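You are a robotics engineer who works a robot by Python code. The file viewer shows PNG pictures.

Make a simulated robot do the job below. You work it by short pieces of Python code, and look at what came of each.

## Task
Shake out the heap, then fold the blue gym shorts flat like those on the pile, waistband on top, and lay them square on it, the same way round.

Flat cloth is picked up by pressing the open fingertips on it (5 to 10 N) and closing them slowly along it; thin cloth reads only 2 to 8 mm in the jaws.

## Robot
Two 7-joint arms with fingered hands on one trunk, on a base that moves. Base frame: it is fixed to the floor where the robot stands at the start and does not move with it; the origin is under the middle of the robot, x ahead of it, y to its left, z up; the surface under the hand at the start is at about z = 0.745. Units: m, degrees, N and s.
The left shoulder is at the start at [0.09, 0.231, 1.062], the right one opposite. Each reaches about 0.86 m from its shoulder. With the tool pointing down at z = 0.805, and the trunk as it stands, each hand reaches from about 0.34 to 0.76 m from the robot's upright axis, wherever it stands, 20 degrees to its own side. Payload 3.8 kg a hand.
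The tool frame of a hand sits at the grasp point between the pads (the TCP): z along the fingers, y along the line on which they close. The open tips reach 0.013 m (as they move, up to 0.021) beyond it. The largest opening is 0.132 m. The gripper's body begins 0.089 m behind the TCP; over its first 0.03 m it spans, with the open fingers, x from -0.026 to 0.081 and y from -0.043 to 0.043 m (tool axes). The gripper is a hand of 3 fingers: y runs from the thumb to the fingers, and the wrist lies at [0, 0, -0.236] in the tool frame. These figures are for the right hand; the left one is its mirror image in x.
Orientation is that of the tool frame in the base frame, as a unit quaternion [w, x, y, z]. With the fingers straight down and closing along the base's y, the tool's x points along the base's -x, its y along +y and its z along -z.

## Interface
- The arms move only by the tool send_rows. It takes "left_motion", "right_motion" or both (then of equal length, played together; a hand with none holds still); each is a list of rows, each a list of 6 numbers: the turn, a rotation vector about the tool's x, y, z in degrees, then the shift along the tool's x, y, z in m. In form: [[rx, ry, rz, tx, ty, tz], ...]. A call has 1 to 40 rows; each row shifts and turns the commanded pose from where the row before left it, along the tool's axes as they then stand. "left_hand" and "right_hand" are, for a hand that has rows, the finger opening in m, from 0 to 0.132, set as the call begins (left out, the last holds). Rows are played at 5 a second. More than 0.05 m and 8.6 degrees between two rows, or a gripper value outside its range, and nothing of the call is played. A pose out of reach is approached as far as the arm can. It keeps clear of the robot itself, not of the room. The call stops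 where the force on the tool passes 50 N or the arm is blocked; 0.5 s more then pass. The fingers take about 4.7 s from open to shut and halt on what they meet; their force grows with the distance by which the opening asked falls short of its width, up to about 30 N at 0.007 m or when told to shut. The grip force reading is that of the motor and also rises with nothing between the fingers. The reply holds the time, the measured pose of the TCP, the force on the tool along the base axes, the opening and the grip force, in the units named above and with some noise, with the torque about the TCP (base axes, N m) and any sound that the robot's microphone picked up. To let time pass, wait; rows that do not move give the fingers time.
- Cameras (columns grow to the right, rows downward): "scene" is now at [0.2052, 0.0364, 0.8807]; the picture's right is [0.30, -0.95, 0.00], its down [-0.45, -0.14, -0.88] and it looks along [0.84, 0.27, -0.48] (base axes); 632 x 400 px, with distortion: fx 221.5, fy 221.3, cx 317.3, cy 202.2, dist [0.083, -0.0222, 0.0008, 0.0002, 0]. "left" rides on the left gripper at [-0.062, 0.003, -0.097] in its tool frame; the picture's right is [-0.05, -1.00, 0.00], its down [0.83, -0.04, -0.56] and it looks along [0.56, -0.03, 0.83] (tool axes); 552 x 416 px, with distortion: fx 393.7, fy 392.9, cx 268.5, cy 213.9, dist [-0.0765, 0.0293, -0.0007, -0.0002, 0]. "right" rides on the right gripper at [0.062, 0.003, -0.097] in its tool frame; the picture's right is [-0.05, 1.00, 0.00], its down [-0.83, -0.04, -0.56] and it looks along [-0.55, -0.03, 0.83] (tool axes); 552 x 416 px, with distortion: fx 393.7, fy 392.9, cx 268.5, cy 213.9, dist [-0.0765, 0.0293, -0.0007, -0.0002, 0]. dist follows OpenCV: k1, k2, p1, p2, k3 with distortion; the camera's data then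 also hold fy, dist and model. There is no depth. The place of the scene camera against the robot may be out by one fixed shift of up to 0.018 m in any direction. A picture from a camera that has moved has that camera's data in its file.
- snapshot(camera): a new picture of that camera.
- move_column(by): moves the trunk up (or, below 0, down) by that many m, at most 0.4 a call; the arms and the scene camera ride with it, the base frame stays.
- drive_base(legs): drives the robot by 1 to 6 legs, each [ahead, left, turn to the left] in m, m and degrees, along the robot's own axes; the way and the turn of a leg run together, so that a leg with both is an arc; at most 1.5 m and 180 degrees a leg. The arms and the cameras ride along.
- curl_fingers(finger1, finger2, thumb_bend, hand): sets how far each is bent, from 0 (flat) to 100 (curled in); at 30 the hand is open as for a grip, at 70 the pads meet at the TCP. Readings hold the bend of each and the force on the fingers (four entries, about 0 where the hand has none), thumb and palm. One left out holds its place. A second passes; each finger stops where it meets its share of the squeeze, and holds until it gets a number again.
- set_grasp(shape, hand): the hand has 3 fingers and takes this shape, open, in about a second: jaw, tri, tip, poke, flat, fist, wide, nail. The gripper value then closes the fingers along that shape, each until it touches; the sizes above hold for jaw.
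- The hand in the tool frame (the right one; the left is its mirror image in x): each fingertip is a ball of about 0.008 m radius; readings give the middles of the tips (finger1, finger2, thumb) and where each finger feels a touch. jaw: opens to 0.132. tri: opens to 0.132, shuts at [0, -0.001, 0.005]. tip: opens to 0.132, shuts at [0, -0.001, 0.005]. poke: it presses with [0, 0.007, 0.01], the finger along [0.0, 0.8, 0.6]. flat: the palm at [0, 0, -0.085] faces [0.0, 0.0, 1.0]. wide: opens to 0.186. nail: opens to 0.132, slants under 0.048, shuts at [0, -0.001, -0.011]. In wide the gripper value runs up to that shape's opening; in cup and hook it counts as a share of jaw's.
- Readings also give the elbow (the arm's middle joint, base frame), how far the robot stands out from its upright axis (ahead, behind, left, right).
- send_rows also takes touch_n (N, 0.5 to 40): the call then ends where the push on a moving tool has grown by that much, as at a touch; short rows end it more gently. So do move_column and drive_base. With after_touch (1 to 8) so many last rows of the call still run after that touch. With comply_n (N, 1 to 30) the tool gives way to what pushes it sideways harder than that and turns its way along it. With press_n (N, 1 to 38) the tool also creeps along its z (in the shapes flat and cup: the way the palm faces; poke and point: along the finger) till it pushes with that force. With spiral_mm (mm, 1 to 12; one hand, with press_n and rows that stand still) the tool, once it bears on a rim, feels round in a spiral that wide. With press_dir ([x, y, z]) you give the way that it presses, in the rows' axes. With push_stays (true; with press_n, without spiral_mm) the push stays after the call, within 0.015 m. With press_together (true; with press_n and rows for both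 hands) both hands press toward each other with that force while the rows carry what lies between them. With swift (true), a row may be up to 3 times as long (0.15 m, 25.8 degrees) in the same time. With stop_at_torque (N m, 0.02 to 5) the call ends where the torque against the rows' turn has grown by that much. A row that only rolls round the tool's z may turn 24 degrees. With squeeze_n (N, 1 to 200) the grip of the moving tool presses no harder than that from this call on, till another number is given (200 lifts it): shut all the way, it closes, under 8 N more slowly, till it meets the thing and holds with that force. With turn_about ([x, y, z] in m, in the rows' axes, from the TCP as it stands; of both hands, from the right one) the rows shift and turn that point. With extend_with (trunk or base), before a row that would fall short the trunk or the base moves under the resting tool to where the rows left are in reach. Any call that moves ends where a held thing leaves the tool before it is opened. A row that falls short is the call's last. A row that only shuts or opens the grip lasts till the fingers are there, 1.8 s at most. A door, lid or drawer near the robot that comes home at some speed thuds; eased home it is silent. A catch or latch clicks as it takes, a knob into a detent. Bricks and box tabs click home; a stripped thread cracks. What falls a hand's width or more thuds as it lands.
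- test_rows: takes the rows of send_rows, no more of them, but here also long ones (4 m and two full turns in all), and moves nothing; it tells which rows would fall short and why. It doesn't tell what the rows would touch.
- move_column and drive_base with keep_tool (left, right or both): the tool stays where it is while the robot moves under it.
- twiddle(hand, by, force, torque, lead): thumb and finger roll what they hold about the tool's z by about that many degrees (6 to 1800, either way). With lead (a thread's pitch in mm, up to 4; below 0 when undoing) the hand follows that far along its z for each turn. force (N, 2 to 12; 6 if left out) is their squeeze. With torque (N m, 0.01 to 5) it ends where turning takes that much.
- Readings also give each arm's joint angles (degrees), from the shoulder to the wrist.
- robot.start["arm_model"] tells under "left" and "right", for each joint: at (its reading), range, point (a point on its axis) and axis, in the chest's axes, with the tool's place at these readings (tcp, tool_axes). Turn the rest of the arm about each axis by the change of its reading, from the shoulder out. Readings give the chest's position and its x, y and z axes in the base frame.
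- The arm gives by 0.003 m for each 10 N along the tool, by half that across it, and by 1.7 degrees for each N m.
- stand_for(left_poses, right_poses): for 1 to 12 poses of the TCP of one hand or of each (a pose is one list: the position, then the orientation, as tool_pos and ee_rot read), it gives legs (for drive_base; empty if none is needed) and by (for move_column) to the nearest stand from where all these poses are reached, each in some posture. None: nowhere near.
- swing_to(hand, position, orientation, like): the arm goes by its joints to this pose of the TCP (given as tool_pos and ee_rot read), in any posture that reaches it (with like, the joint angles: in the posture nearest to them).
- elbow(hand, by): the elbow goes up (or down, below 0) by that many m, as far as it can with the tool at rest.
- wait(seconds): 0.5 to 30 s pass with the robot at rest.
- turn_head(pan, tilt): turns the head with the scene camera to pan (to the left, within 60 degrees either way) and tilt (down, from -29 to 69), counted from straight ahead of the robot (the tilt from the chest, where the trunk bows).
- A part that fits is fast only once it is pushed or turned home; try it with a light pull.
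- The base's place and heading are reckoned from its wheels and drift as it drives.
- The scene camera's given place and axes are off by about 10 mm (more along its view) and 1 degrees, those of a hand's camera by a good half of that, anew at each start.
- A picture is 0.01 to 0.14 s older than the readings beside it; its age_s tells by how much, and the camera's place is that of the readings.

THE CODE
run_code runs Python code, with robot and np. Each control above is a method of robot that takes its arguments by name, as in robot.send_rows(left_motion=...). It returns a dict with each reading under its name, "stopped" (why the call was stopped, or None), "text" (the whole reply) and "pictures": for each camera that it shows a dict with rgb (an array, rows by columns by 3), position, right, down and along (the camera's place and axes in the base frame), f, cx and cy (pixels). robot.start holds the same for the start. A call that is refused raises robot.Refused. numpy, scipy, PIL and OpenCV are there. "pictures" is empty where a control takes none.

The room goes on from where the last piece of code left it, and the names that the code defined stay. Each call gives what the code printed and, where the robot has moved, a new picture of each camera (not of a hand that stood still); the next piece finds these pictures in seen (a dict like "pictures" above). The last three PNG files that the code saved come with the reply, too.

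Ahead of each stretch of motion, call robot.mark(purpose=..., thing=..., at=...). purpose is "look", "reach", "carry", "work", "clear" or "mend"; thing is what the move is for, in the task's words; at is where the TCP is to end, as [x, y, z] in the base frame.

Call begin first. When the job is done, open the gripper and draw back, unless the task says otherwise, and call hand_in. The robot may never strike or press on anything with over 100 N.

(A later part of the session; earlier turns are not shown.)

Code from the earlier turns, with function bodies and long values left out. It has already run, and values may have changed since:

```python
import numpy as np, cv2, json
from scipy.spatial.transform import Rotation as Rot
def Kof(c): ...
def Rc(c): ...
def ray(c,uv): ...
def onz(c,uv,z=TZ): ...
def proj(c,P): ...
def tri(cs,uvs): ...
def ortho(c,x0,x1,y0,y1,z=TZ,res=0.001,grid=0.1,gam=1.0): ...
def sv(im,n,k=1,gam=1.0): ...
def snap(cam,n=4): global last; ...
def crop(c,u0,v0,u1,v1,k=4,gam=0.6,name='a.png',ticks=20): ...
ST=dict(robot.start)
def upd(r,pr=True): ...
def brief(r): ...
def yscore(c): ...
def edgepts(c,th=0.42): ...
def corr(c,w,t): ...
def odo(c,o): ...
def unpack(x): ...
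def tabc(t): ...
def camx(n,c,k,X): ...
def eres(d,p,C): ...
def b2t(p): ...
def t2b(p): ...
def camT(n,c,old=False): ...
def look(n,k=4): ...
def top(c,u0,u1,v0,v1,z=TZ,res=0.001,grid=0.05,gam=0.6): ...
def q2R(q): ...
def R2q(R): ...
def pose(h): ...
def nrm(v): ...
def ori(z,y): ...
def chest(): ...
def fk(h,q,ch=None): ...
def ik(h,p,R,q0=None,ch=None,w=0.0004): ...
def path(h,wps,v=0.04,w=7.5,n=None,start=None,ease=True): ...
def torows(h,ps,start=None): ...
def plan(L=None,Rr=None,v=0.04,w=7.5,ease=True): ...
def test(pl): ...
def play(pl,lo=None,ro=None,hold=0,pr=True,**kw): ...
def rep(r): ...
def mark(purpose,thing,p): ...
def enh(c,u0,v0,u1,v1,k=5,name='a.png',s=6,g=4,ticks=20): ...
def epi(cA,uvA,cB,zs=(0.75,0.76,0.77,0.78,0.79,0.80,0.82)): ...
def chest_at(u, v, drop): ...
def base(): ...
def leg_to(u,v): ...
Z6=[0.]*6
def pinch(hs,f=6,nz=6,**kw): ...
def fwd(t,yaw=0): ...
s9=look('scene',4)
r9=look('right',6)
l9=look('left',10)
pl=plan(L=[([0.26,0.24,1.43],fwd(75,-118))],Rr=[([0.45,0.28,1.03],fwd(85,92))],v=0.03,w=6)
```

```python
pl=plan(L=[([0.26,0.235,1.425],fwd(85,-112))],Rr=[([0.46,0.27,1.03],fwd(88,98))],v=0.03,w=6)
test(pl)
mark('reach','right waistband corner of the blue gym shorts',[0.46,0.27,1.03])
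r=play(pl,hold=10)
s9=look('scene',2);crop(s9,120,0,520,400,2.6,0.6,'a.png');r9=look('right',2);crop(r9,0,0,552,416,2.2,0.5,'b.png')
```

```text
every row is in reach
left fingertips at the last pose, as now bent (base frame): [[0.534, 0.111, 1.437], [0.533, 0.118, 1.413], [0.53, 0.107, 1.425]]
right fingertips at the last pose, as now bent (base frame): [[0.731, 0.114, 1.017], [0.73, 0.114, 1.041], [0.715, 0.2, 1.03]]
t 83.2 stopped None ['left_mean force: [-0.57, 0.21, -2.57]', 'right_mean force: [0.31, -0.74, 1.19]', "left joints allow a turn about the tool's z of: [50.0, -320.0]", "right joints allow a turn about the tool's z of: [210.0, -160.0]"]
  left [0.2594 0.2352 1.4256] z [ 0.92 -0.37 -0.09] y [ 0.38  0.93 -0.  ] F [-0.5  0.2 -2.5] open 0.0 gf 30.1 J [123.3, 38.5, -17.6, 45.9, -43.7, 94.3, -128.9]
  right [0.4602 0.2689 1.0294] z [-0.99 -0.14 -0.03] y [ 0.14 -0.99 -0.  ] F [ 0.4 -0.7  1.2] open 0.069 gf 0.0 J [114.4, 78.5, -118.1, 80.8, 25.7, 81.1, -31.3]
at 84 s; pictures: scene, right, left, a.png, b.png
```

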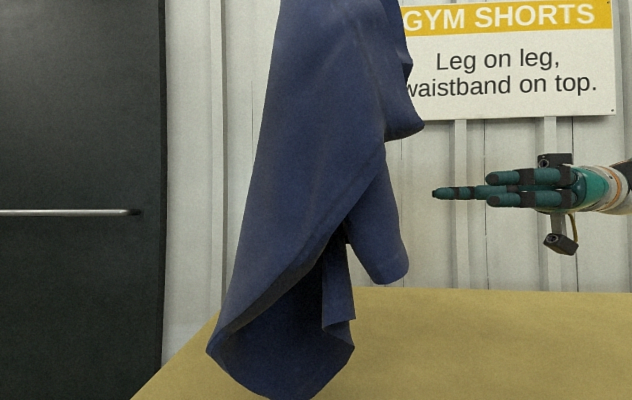

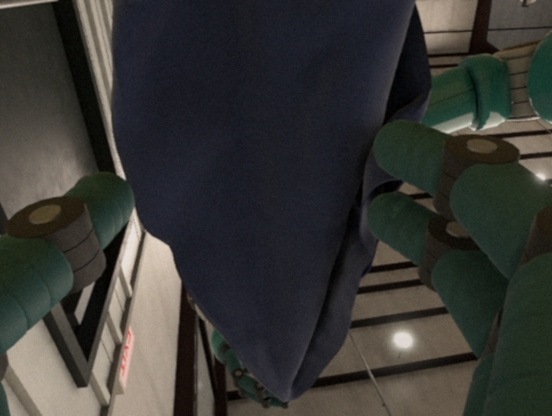

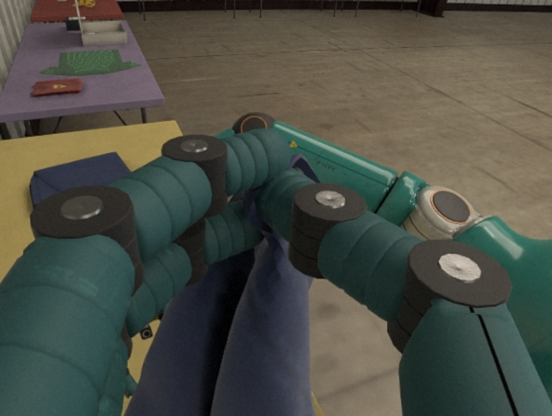

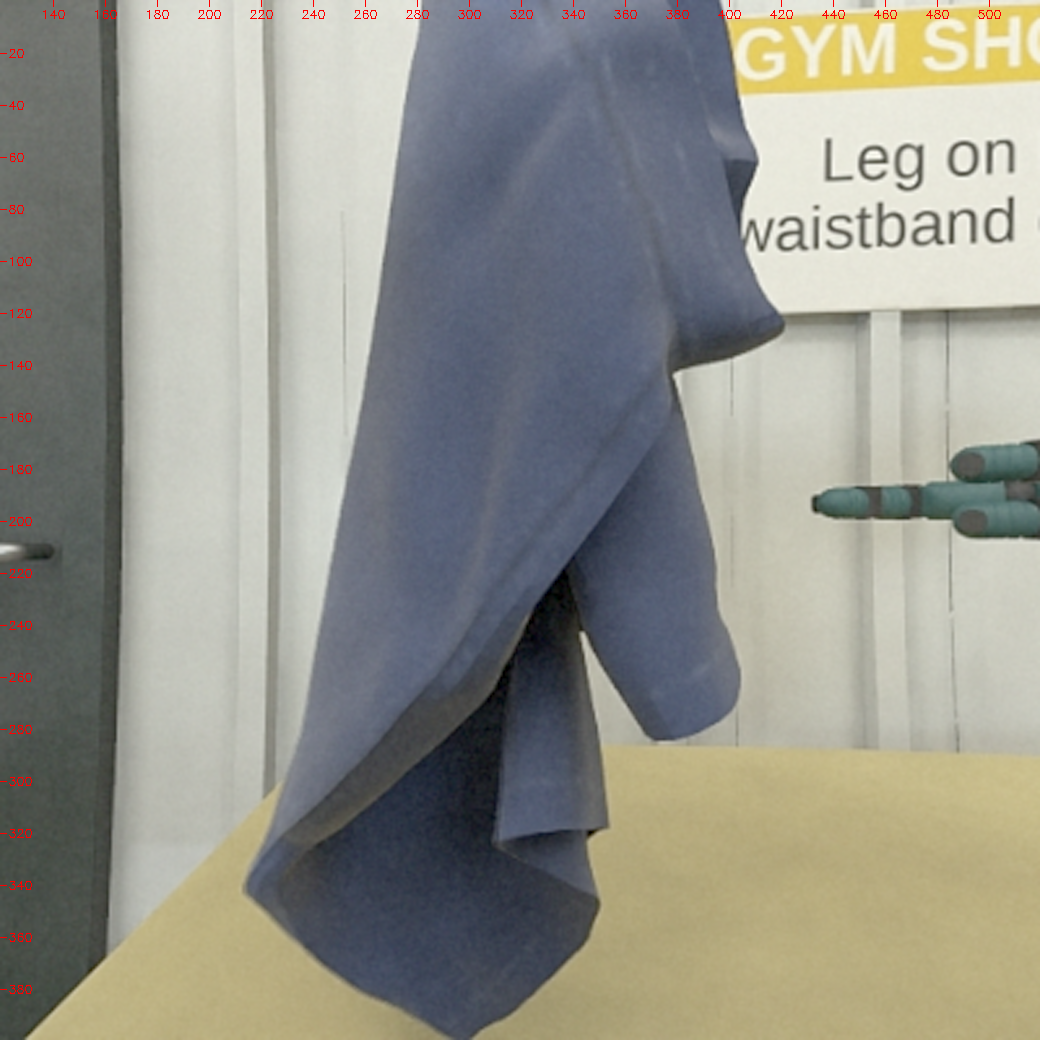

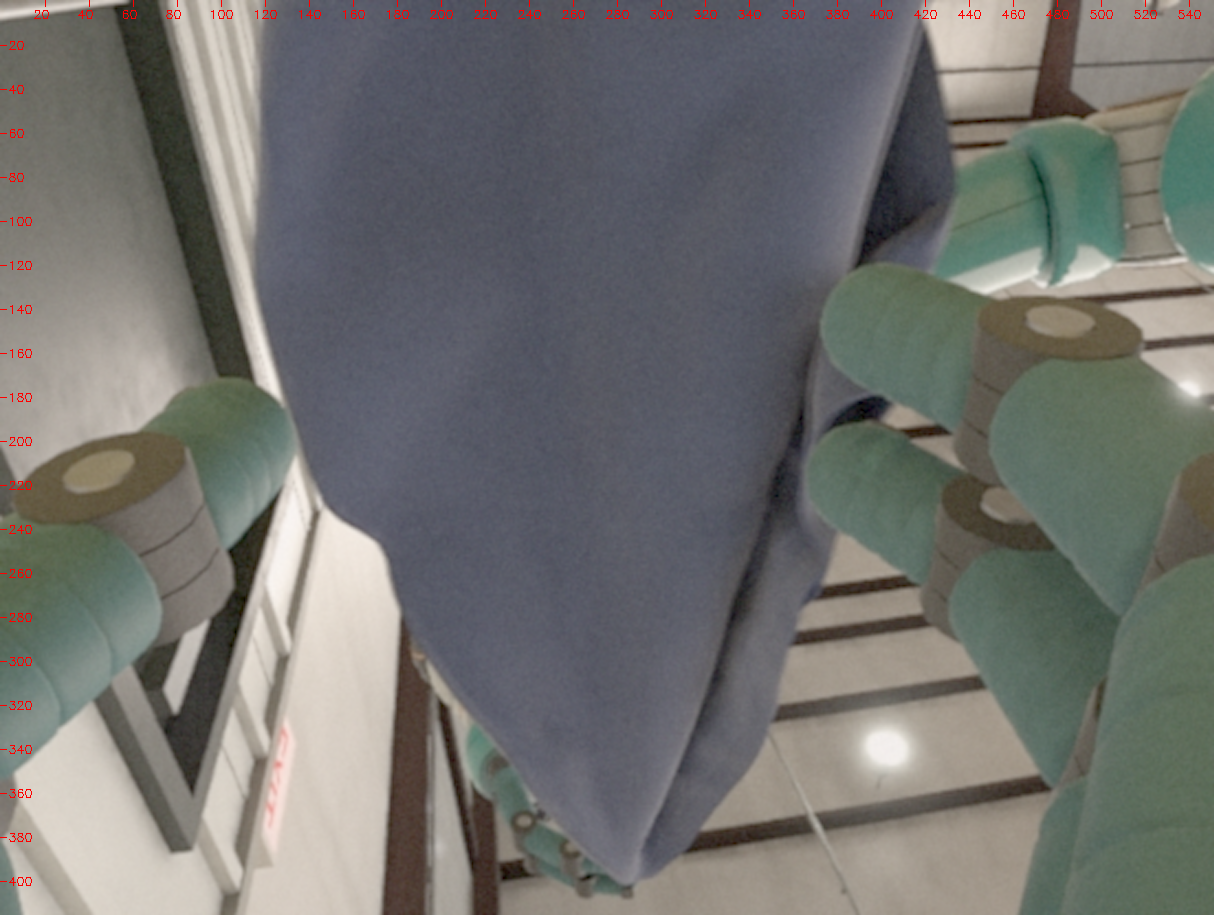

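```python
a=look('scene',1)
r=upd(robot.wait(seconds=2),False)
s9=look('scene',5);r9=look('right',5)
crop(s9,320,0,460,190,5,0.5,'a.png',10);crop(r9,300,60,500,330,4,0.42,'b.png',10)
print(tri([s9,r9],[[421,124],[408,187]]))
```

```text
(array([0.3573, 0.1603, 1.0873]), [0.0002, 0.0002])
at 88 s; pictures: scene, a.png, b.png
```

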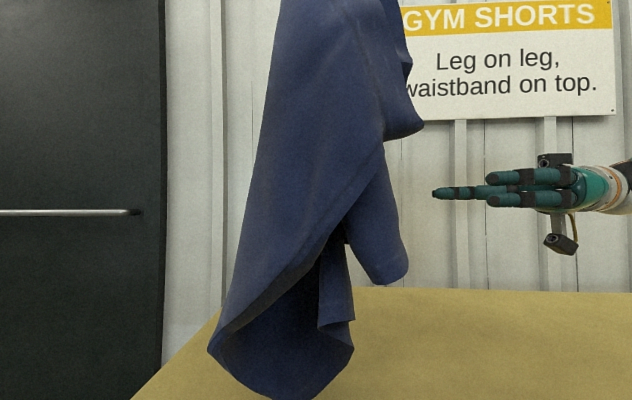

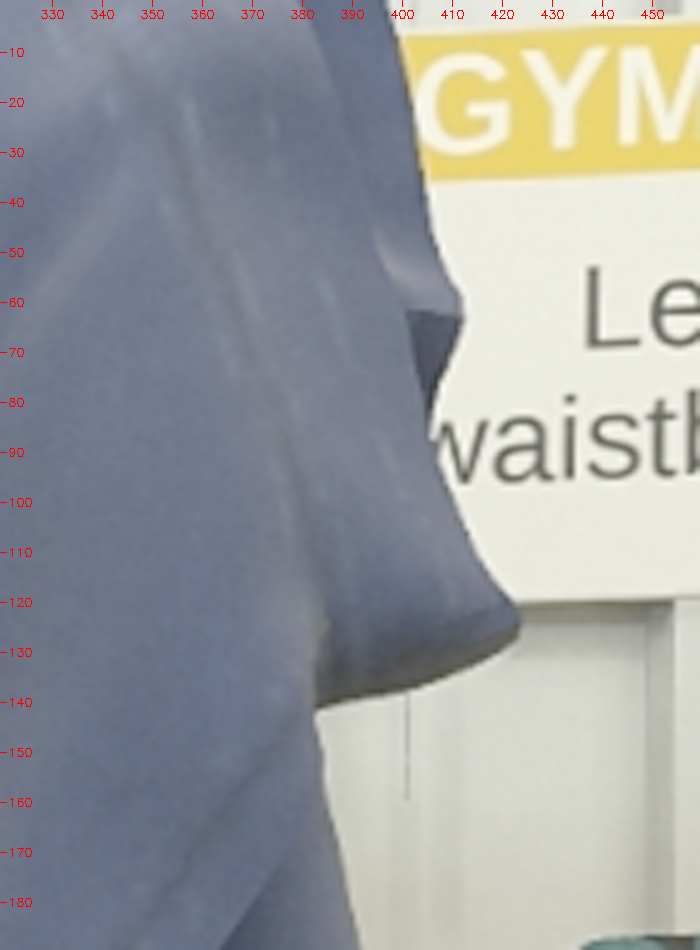

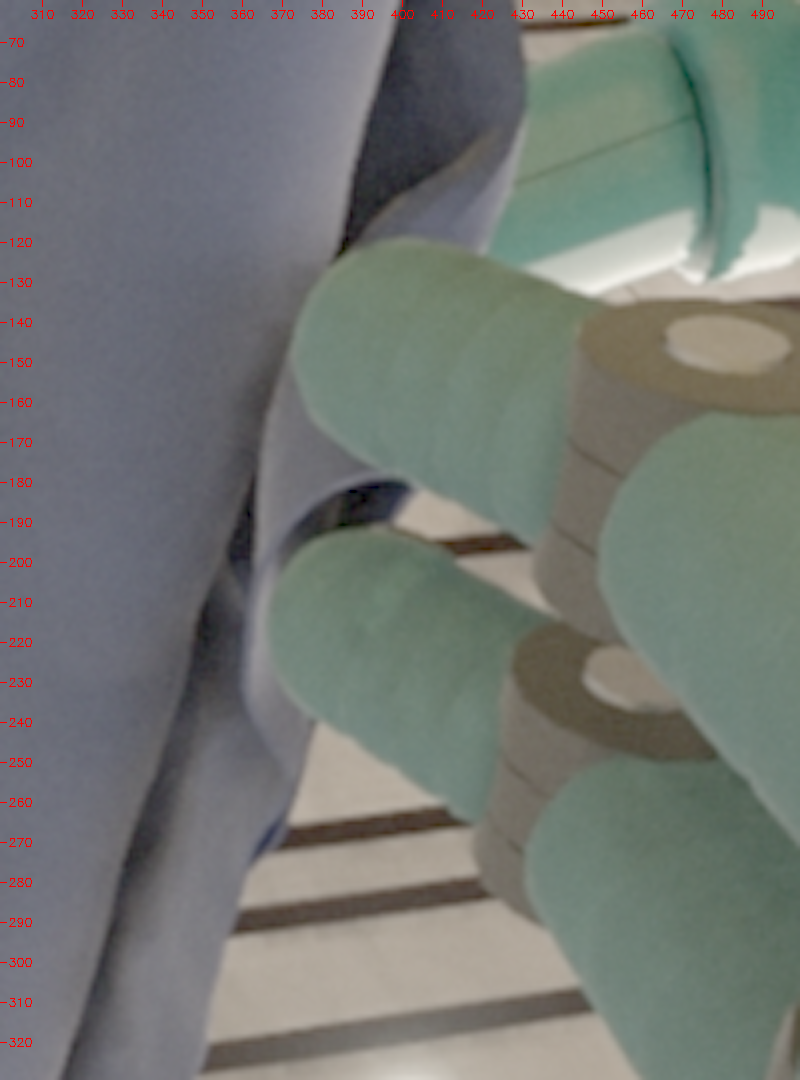

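```python
pl=plan(Rr=[([0.44,0.19,1.08],fwd(82,92)),([0.39,0.16,1.102],fwd(78,88))],v=0.03,w=6)
test(pl)
mark('reach','right waistband corner of the blue gym shorts',[0.34,0.16,1.096])
r=play(pl,ro=0.045,hold=2)
s9=look('scene',4);r9=look('right',5)
crop(s9,340,20,540,200,5,0.5,'a.png',10);crop(r9,100,0,450,400,2.6,0.42,'b.png',20)
```

```text
every row is in reach
right fingertips at the last pose, as now bent (base frame): [[0.661, 0.002, 1.09], [0.656, 0.002, 1.113], [0.658, 0.089, 1.101]]
t 90.6 stopped None ['left_mean force: [-0.6, 0.18, -2.51]', 'right_mean force: [0.14, -0.66, 0.7]', "right joints allow a turn about the tool's z of: [190.0, -170.0]"]
  left [0.2596 0.235  1.4256] z [ 0.92 -0.38 -0.09] y [ 0.38  0.93 -0.  ] F [-0.7  0.1 -2.3] open 0.0 gf 29.8 J [123.3, 38.5, -17.6, 45.9, -43.7, 94.3, -128.9]
  right [0.3895 0.1602 1.1023] z [-0.98  0.04 -0.21] y [-0.04 -1.    0.  ] F [ 0.1 -0.7  0.7] open 0.0453 gf 0.1 J [133.8, 103.0, -114.4, 124.7, 9.1, 42.4, -8.1]
at 92 s; pictures: scene, right, a.png, b.png
```

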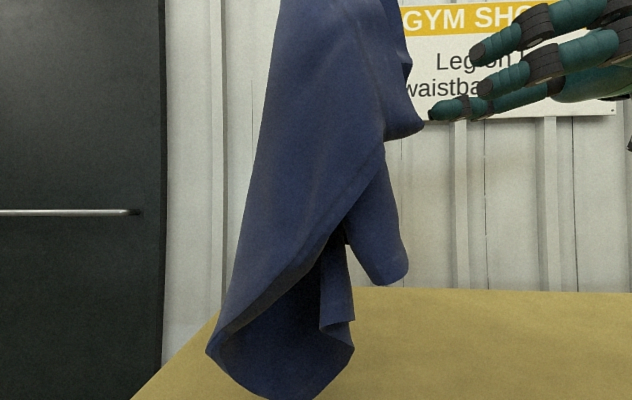

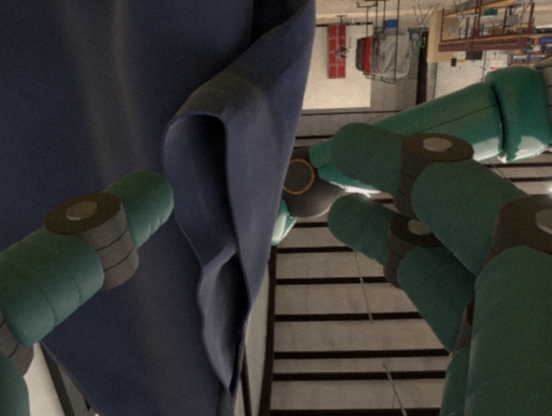

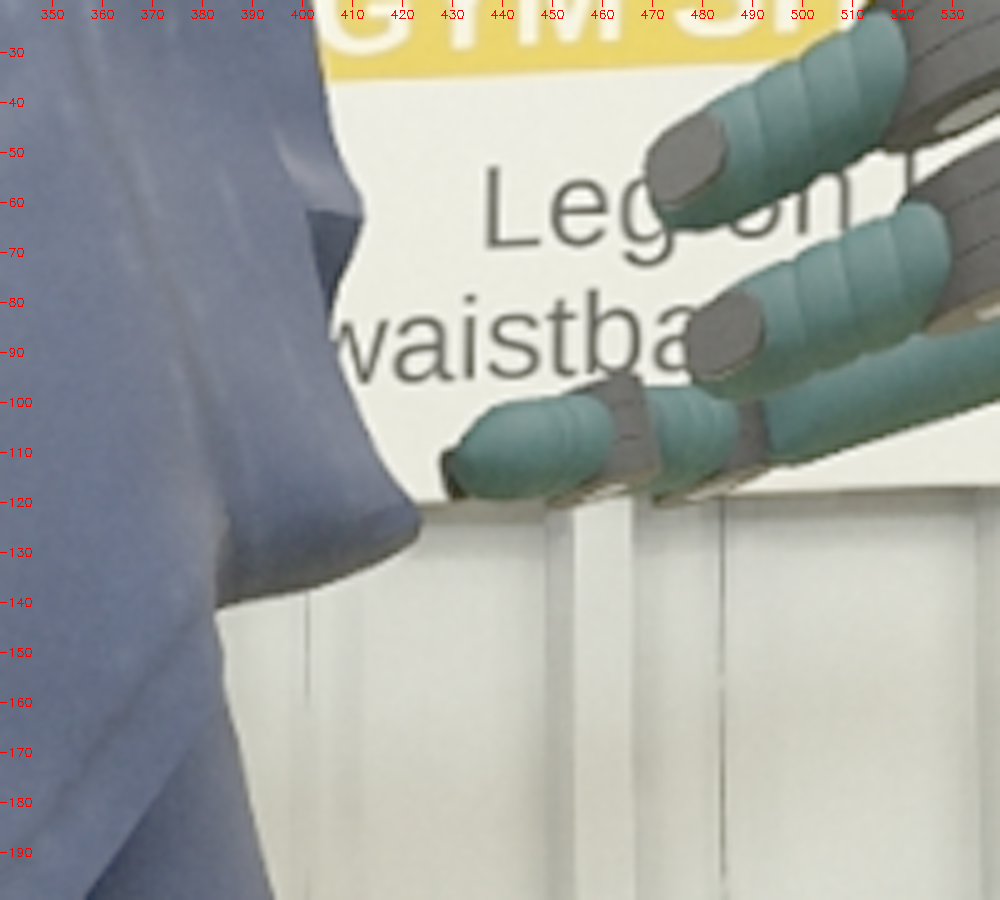

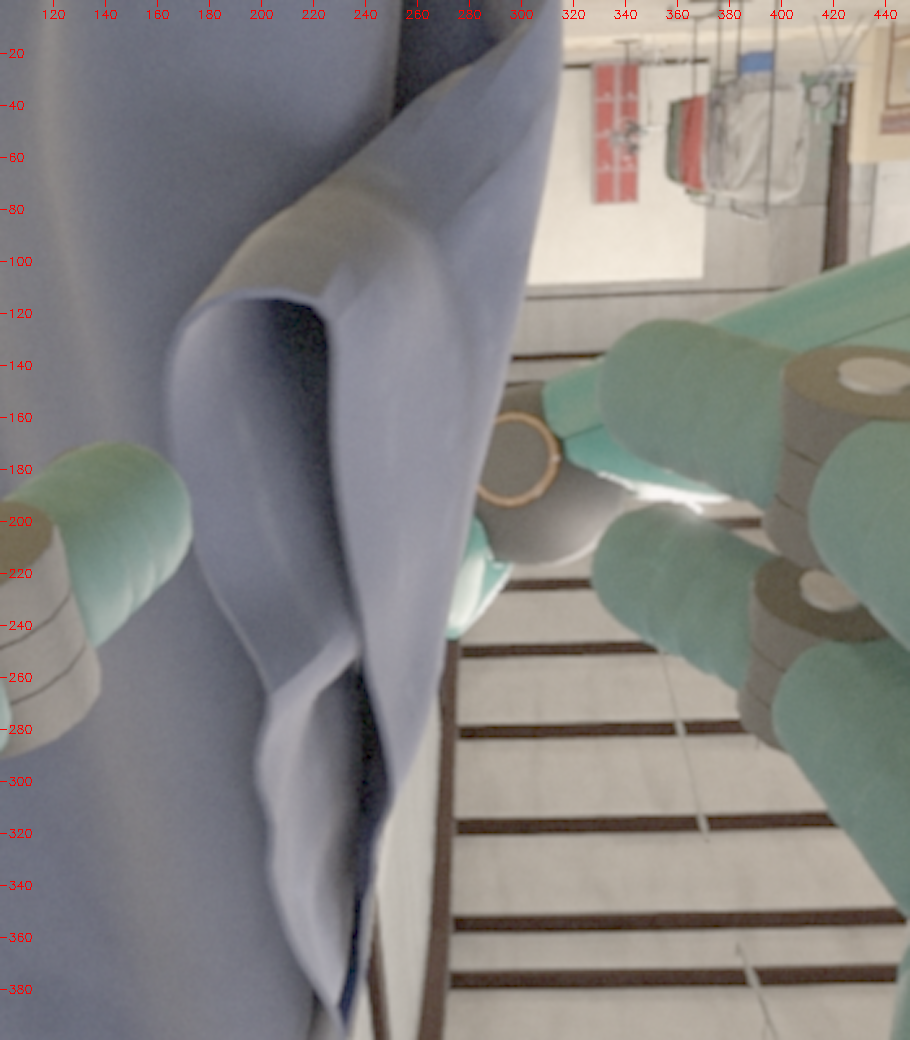

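```python
for a,b in[([423,124],[226,118]),([423,125],[200,113]),([411,63],[203,270]),([401,62],[236,245]),([383,141],[240,66]),([405,87],[234,215]),([405,87],[175,200])]:
    print(a,b,tri([s9,r9],[a,b]))
p,R=pose('right');tips=np.array([p+R@np.array(t) for t in ST['right_fingertips']]);print(tips,proj(s9,tips),proj(r9,tips))
for b in([226,118],[165,150],[300,100],[255,50],[130,100]):
    print(b,[ (r9['position']+ray(r9,[b])[0]*d).round(3).tolist() for d in(0.13,0.15,0.17,0.2)])
```

```text
[423, 124] [226, 118] (array([0.3604, 0.1661, 1.0835]), [0.0056, 0.0056])
[423, 125] [200, 113] (array([0.3637, 0.1736, 1.0831]), [0.0079, 0.0079])
[411, 63] [203, 270] (array([0.3545, 0.1816, 1.1465]), [0.0055, 0.0055])
[401, 62] [236, 245] (array([0.3414, 0.169 , 1.1407]), [0.0046, 0.0046])
[383, 141] [240, 66] (array([0.3263, 0.1638, 1.068 ]), [0.0064, 0.0064])
[405, 87] [234, 215] (array([0.3466, 0.1695, 1.1219]), [0.002, 0.002])
[405, 87] [175, 200] (array([0.3507, 0.1879, 1.1213]), [0.0114, 0.0114])
[[0.3867 0.1291 1.0894]
 [0.3798 0.1292 1.1126]
 [0.3871 0.1928 1.1005]] [[485.1201 102.3765]
 [474.7073  69.4286]
 [436.8829 122.5786]] [[351.0483 163.8751]
 [345.6141 227.6095]
 [141.7631 207.7095]]
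[226, 118] [[0.371, 0.167, 1.077], [0.351, 0.17, 1.079], [0.332, 0.173, 1.082], [0.302, 0.177, 1.086]]
[165, 150] [[0.377, 0.186, 1.085], [0.358, 0.192, 1.089], [0.339, 0.198, 1.093], [0.311, 0.207, 1.099]]
[300, 100] [[0.369, 0.143, 1.073], [0.349, 0.142, 1.074], [0.329, 0.141, 1.076], [0.299, 0.14, 1.079]]
[255, 50] [[0.369, 0.156, 1.057], [0.349, 0.158, 1.056], [0.329, 0.159, 1.056], [0.299, 0.161, 1.055]]
[130, 100] [[0.377, 0.195, 1.069], [0.359, 0.202, 1.07], [0.34, 0.209, 1.072], [0.312, 0.22, 1.074]]
at 92 s; pictures: none, as the robot has not moved
```

```python
Rg=fwd(76,86)
pl=plan(Rr=[([0.37,0.178,1.096],Rg),([0.352,0.177,1.092],Rg),([0.337,0.167,1.089],Rg)],v=0.014,w=6)
r=play(pl,hold=1)
s9=look('scene',3);r9=look('right',4)
crop(s9,320,20,520,200,5,0.5,'a.png',10);crop(r9,50,0,450,400,2.6,0.42,'b.png',20)
```

```text
t 95.4 stopped None ["right joints allow a turn about the tool's z of: [200.0, -240.0]"]
  left [0.2595 0.235  1.4256] z [ 0.92 -0.38 -0.09] y [ 0.38  0.93 -0.  ] F [-0.7  0.1 -2.6] open 0.0 gf 30.2 J [123.3, 38.5, -17.6, 45.9, -43.7, 94.3, -129.0]
  right [0.337  0.1678 1.0888] z [-0.97  0.07 -0.24] y [-0.07 -1.    0.  ] F [-0.  -0.6  0.7] open 0.0453 gf 0.1 J [135.3, 94.6, -115.3, 127.9, 14.7, 30.1, -11.7]
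at 96 s; pictures: scene, right, a.png, b.png
```

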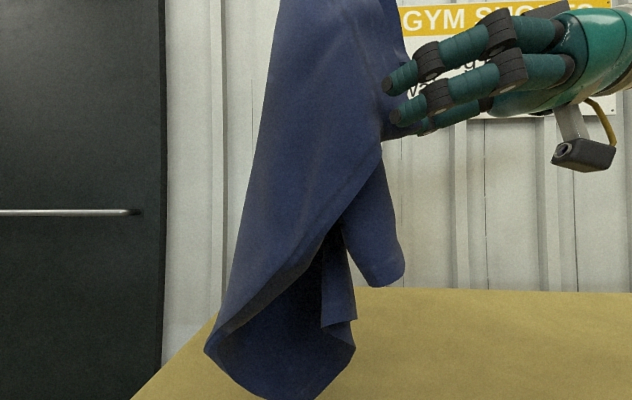

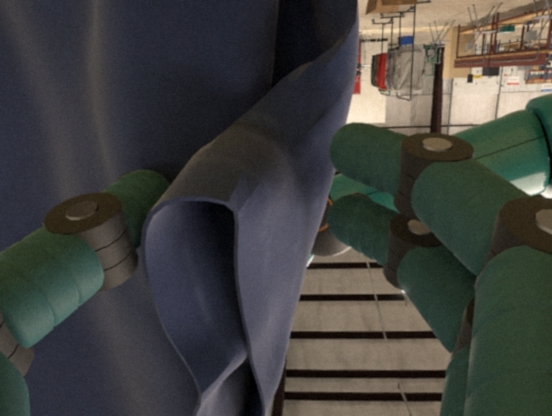

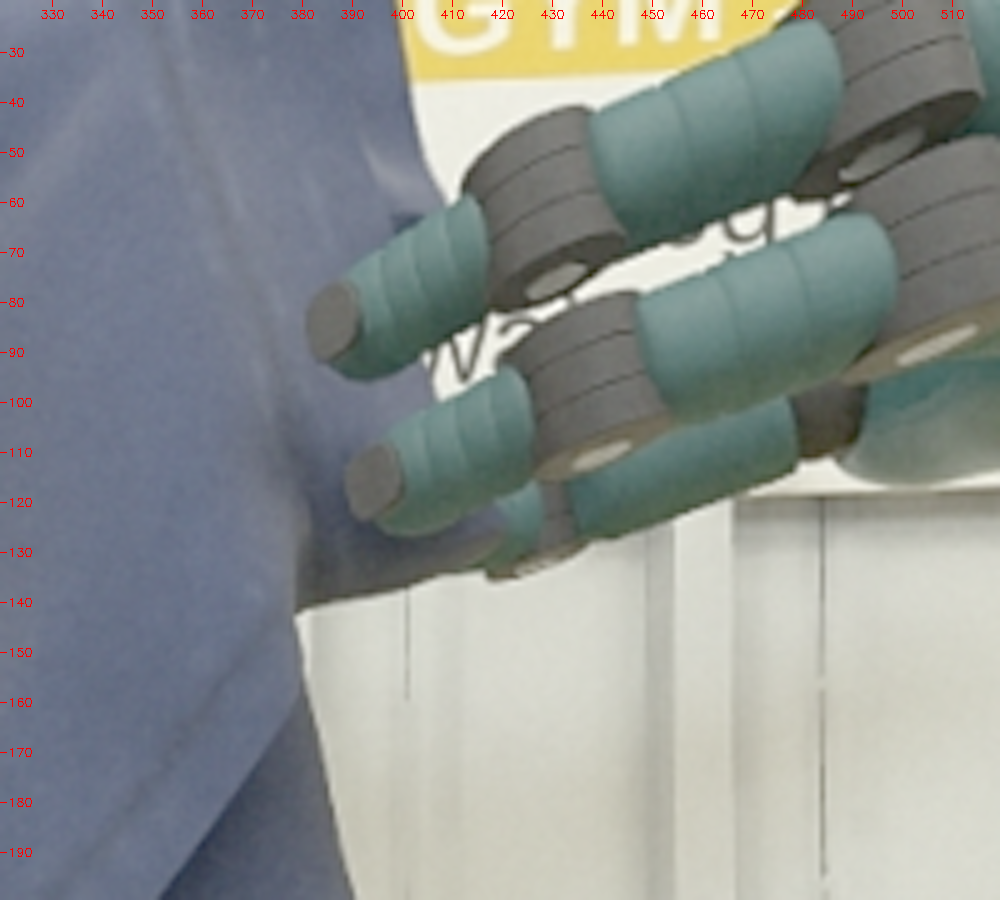

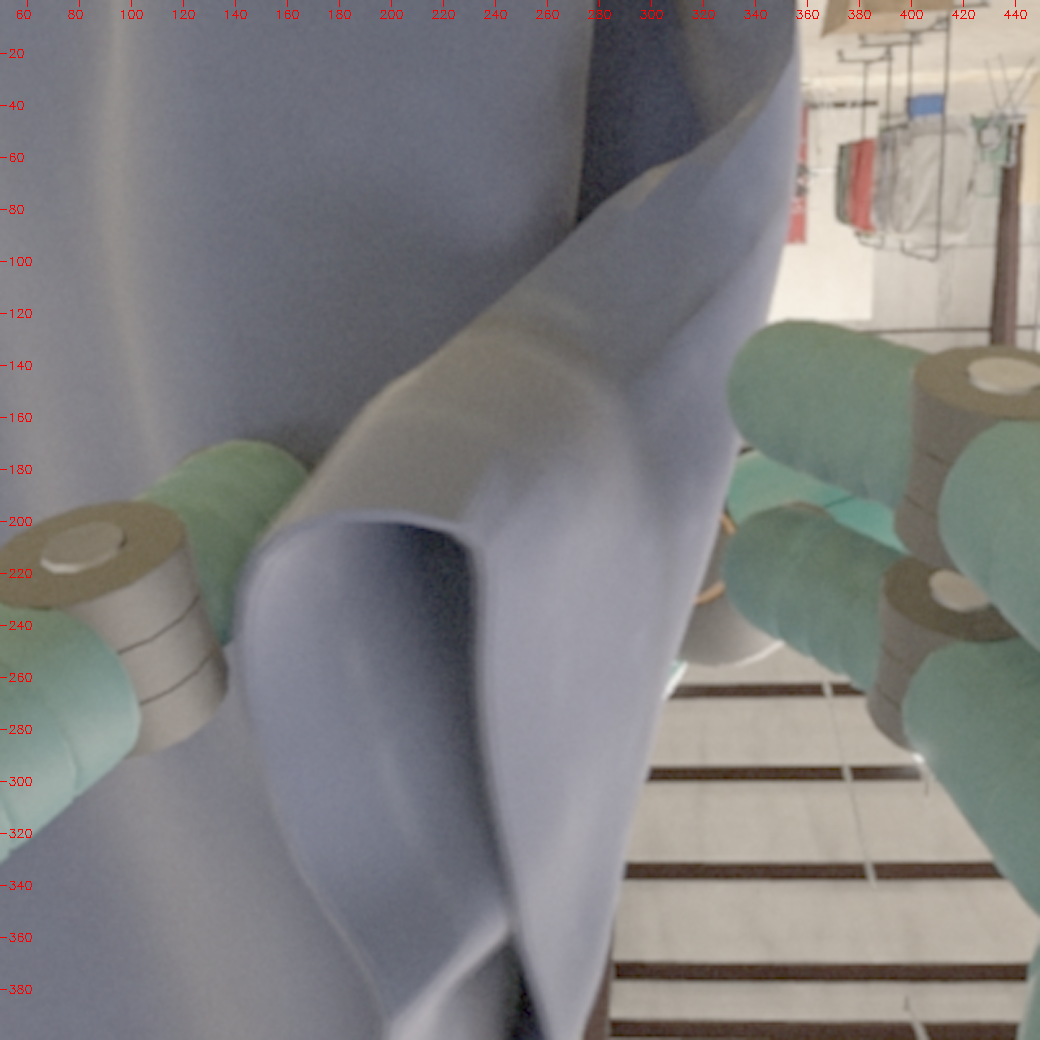

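```python
def grip(**hs):
    a={}
    for h,o in hs.items(): a[h+'_motion']=[Z6]*2;a[h+'_hand']=o
    r=upd(robot.send_rows(**a),False);rep(r);return r
r=grip(right=0.0);print(ST['right_fingertips'])
r9=look('right',3);crop(r9,50,0,450,400,2.6,0.42,'b.png',20)
def rside(t,roll=0):
    t=np.radians(t);R=ori([-np.sin(t),0,-np.cos(t)],[-np.cos(t),0,np.sin(t)])
    return R@Rot.from_euler('z',roll,degrees=True).as_matrix()
print(rside(65))
print(ik('right',np.array([0.12,0.12,1.29]),rside(70)),ik('left',np.array([0.12,0.46,1.29]),fwd(70,-55)))
```

```text
t 99.5 stopped None ['left_mean force: [-0.53, -0.03, -2.58]', 'right_mean force: [0.07, -0.56, 0.74]', "right joints allow a turn about the tool's z of: [200.0, -240.0]"]
  left [0.2595 0.2349 1.4256] z [ 0.92 -0.38 -0.09] y [ 0.38  0.93 -0.  ] F [-0.6 -0.1 -2.7] open 0.0 gf 30.1 J [123.3, 38.5, -17.6, 45.9, -43.7, 94.3, -129.0]
  right [0.3371 0.1677 1.0888] z [-0.97  0.07 -0.24] y [-0.07 -1.    0.  ] F [-0.  -0.6  0.7] open 0.0 gf 30.0 J [135.3, 94.6, -115.3, 127.9, 14.7, 30.2, -11.8]
[[0.0118, 0.0035, 0.0065], [-0.0117, 0.0023, 0.0061], [-0.0001, -0.0092, 0.0045]]
[[ 0.     -0.4226 -0.9063]
 [-1.      0.      0.    ]
 [ 0.      0.9063 -0.4226]]
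(array([157.559 ,  61.0752, -94.6422, 108.3298, -11.6376,  23.4334, 143.5598]), np.float64(2.596557820436032e-05), np.float64(0.020952596570818643)) (array([ 111.2927,   56.2442,  -31.3677,   56.4316,  -75.228 ,   69.4681, -117.9214]), np.float64(1.413455426199863e-06), np.float64(0.0008717810752565891))
at 100 s; pictures: scene, right, b.png
```

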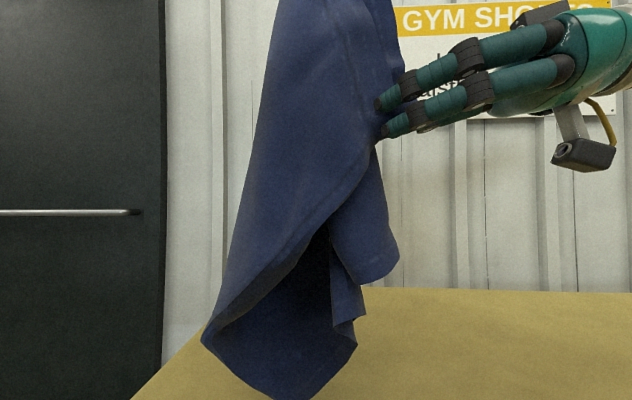

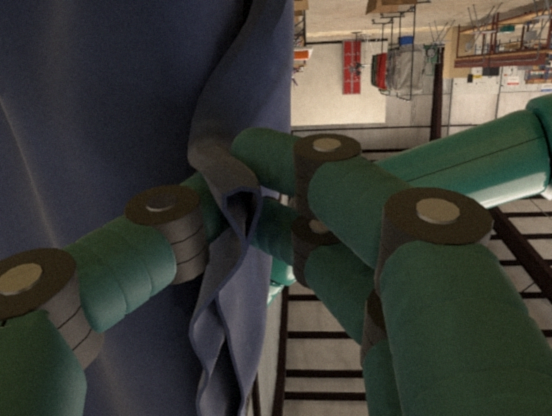

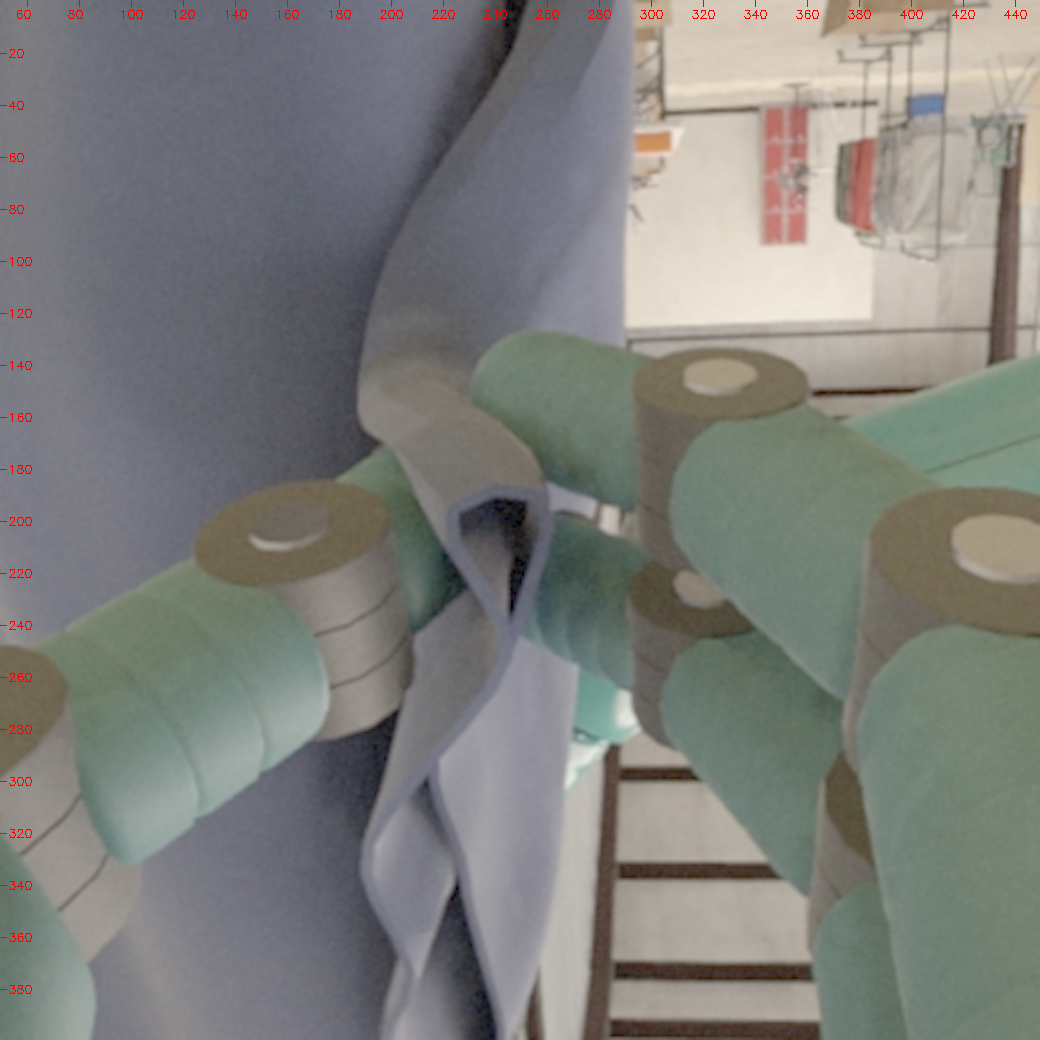

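```python
pl=plan(L=[([0.20,0.34,1.37],fwd(80,-85)),([0.14,0.435,1.30],fwd(70,-60))],Rr=[([0.30,0.12,1.21],rside(75,-50)),([0.14,0.125,1.30],rside(68))],v=0.035,w=7)
print([round(float(np.linalg.norm(a[0]-b[0])),3) for a,b in zip(pl['left'],pl['right'])])
test(pl)
```

```text
[0.344, 0.329, 0.312, 0.299, 0.29, 0.284, 0.28, 0.278, 0.277, 0.279, 0.283, 0.289, 0.298, 0.306, 0.31]
every row is in reach
left fingertips at the last pose, as now bent (base frame): [[0.406, 0.313, 1.31], [0.395, 0.309, 1.288], [0.404, 0.304, 1.299]]
right fingertips at the last pose, as now bent (base frame): [[0.409, -0.017, 1.301], [0.408, 0.007, 1.301], [0.415, -0.004, 1.29]]
at 101 s; pictures: scene
```

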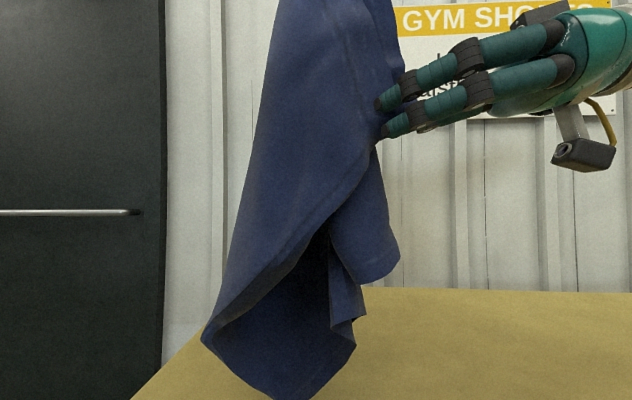

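```python
mark('work','shake out the blue gym shorts',[0.14,0.125,1.30])
r=play(pl,hold=1)
pL,RL=pose('left');pR,RR=pose('right')
pl={'left':[(pL+[0,0.005*i,0],RL) for i in range(1,7)],'right':[(pR-[0,0.005*i,0],RR) for i in range(1,7)]}
r=play(pl,touch_n=2.5)
print(np.linalg.norm(pose('left')[0]-pose('right')[0]))
s9=look('scene',2);crop(s9,0,0,400,400,2.6,0.55,'a.png')
```

```text
t 104.9 stopped None ["left joints allow a turn about the tool's z of: [50.0, -300.0]", "right joints allow a turn about the tool's z of: [40.0, -360.0]"]
  left [0.1398 0.4351 1.3003] z [ 0.82  0.47 -0.34] y [-0.5   0.87 -0.  ] F [-0.9 -0.3 -1.1] open 0.0 gf 29.4 J [112.0, 56.4, -31.3, 58.6, -71.5, 71.4, -118.1]
  right [0.1392 0.1244 1.2998] z [-0.93 -0.   -0.37] y [-0.37 -0.    0.93] F [ 0.2 -0.3 -0.8] open 0.0 gf 29.7 J [159.6, 63.2, -96.0, 106.5, -10.8, 28.9, 143.4]
t 106.5 stopped stopped in row 5 (left hand): the force on the tool changed by as much as was asked; the commanded pose now lies on the row's line, as far along as the tool got ["left joints allow a turn about the tool's z of: [50.0, -300.0]", "right joints allow a turn about the tool's z of: [40.0, -360.0]", "stopped in row 5 (left hand): the force on the tool changed by as much as was asked; the commanded pose now lies on the row's line, as far along as the tool got"]
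  left [0.1407 0.4502 1.301 ] z [ 0.82  0.47 -0.34] y [-0.5   0.87 -0.01] F [-0.3 -2.1 -1. ] open 0.0 gf 30.2 J [114.3, 53.8, -32.0, 52.1, -71.8, 72.5, -121.7]
  right [0.1399 0.1082 1.2989] z [-0.93 -0.   -0.37] y [-0.37 -0.    0.93] F [ 0.1  1.3 -0.6] open 0.0 gf 29.9 J [161.5, 64.2, -96.6, 109.5, -10.8, 27.1, 144.9]
0.34202919466033893
at 107 s; pictures: scene, right, left, a.png
```

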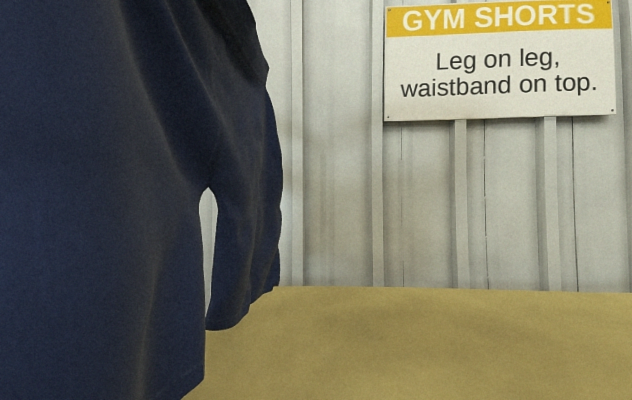

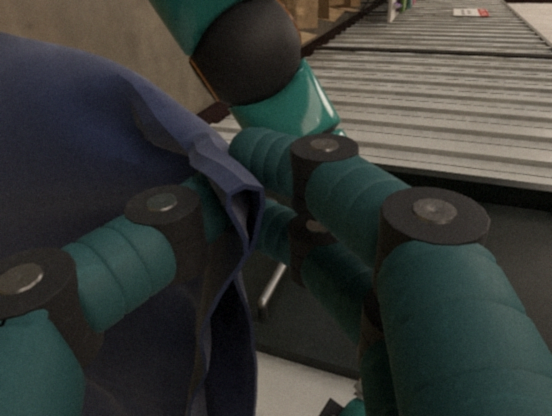

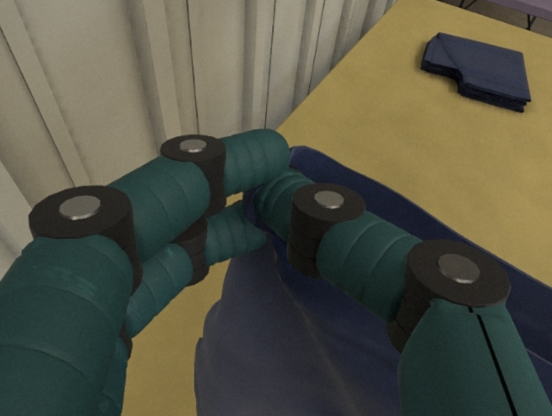

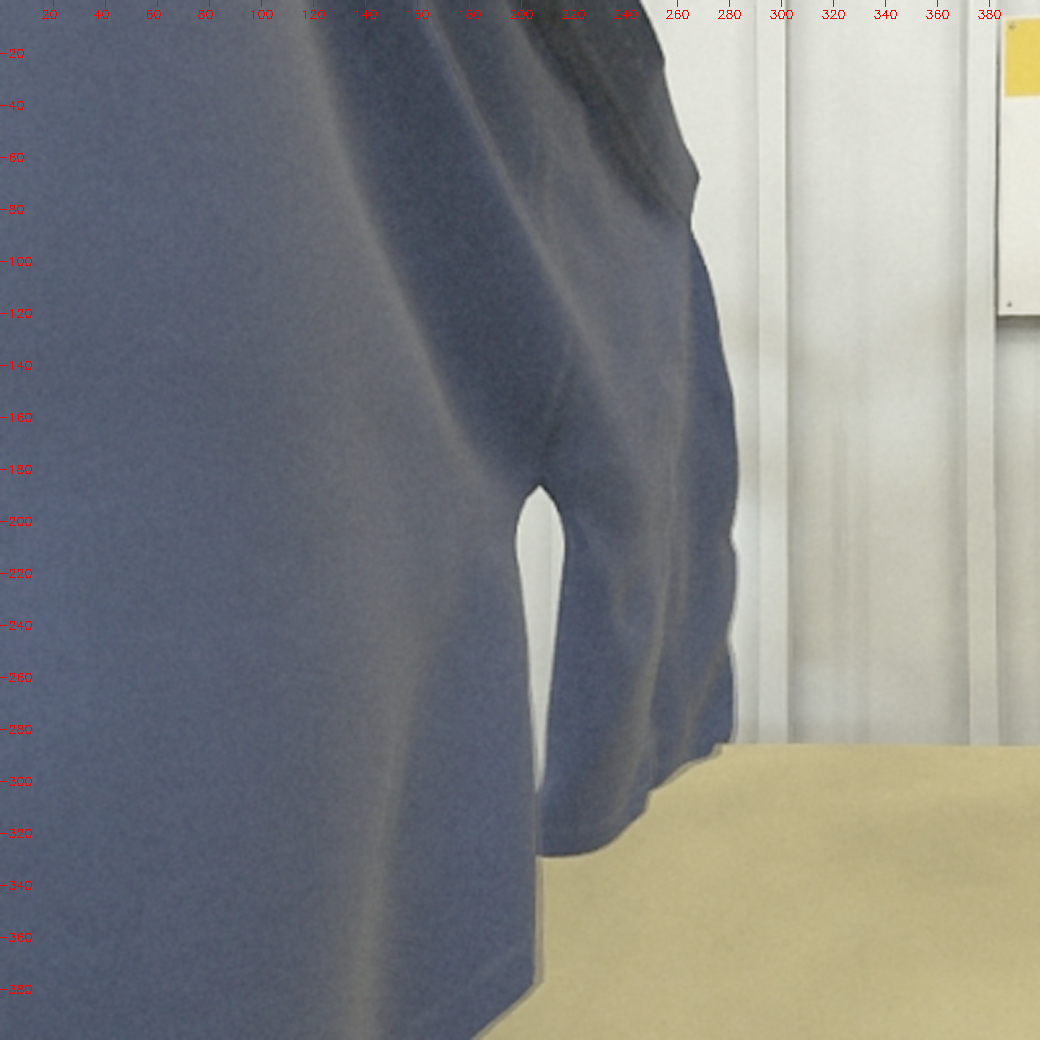

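```python
pL,RL=pose('left');pR,RR=pose('right')
off=[(-0.03,0.03),(-0.03,0.03),(0.035,-0.04),(0.035,-0.04),(-0.035,0.03),(-0.035,0.03),(0.035,-0.04),(0.035,-0.04),(0,-0.01),(-0.01,-0.01)]
pl={'left':[(pL+[a,-0.002,b],RL) for a,b in off],'right':[(pR+[a,0.002,b],RR) for a,b in off]}
test(pl)
mark('work','shake out the blue gym shorts',pR+[-0.01,0,-0.01])
r=play(pl,swift=True)
r=upd(robot.turn_head(pan=35,tilt=10),False)
s9=look('scene',2);crop(s9,0,0,632,400,2.2,0.55,'a.png')
```

```text
every row is in reach
left fingertips at the last pose, as now bent (base frame): [[0.396, 0.325, 1.3], [0.385, 0.323, 1.278], [0.394, 0.318, 1.289]]
right fingertips at the last pose, as now bent (base frame): [[0.401, -0.031, 1.291], [0.399, -0.007, 1.29], [0.406, -0.019, 1.28]]
t 111.9 stopped None ["left joints allow a turn about the tool's z of: [50.0, -300.0]", "right joints allow a turn about the tool's z of: [40.0, -360.0]"]
  left [0.1304 0.449  1.2902] z [ 0.81  0.47 -0.35] y [-0.5   0.87 -0.  ] F [-0.2 -1.4 -1.1] open 0.0 gf 30.3 J [112.4, 55.2, -31.5, 53.6, -71.1, 72.7, -122.5]
  right [0.1296 0.1104 1.2895] z [-0.93 -0.   -0.37] y [-0.37 -0.    0.93] F [ 0.1  0.2 -0.6] open 0.0 gf 29.8 J [160.9, 62.4, -97.0, 109.6, -10.6, 25.2, 144.3]
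at 114 s; pictures: scene, right, left, a.png
```

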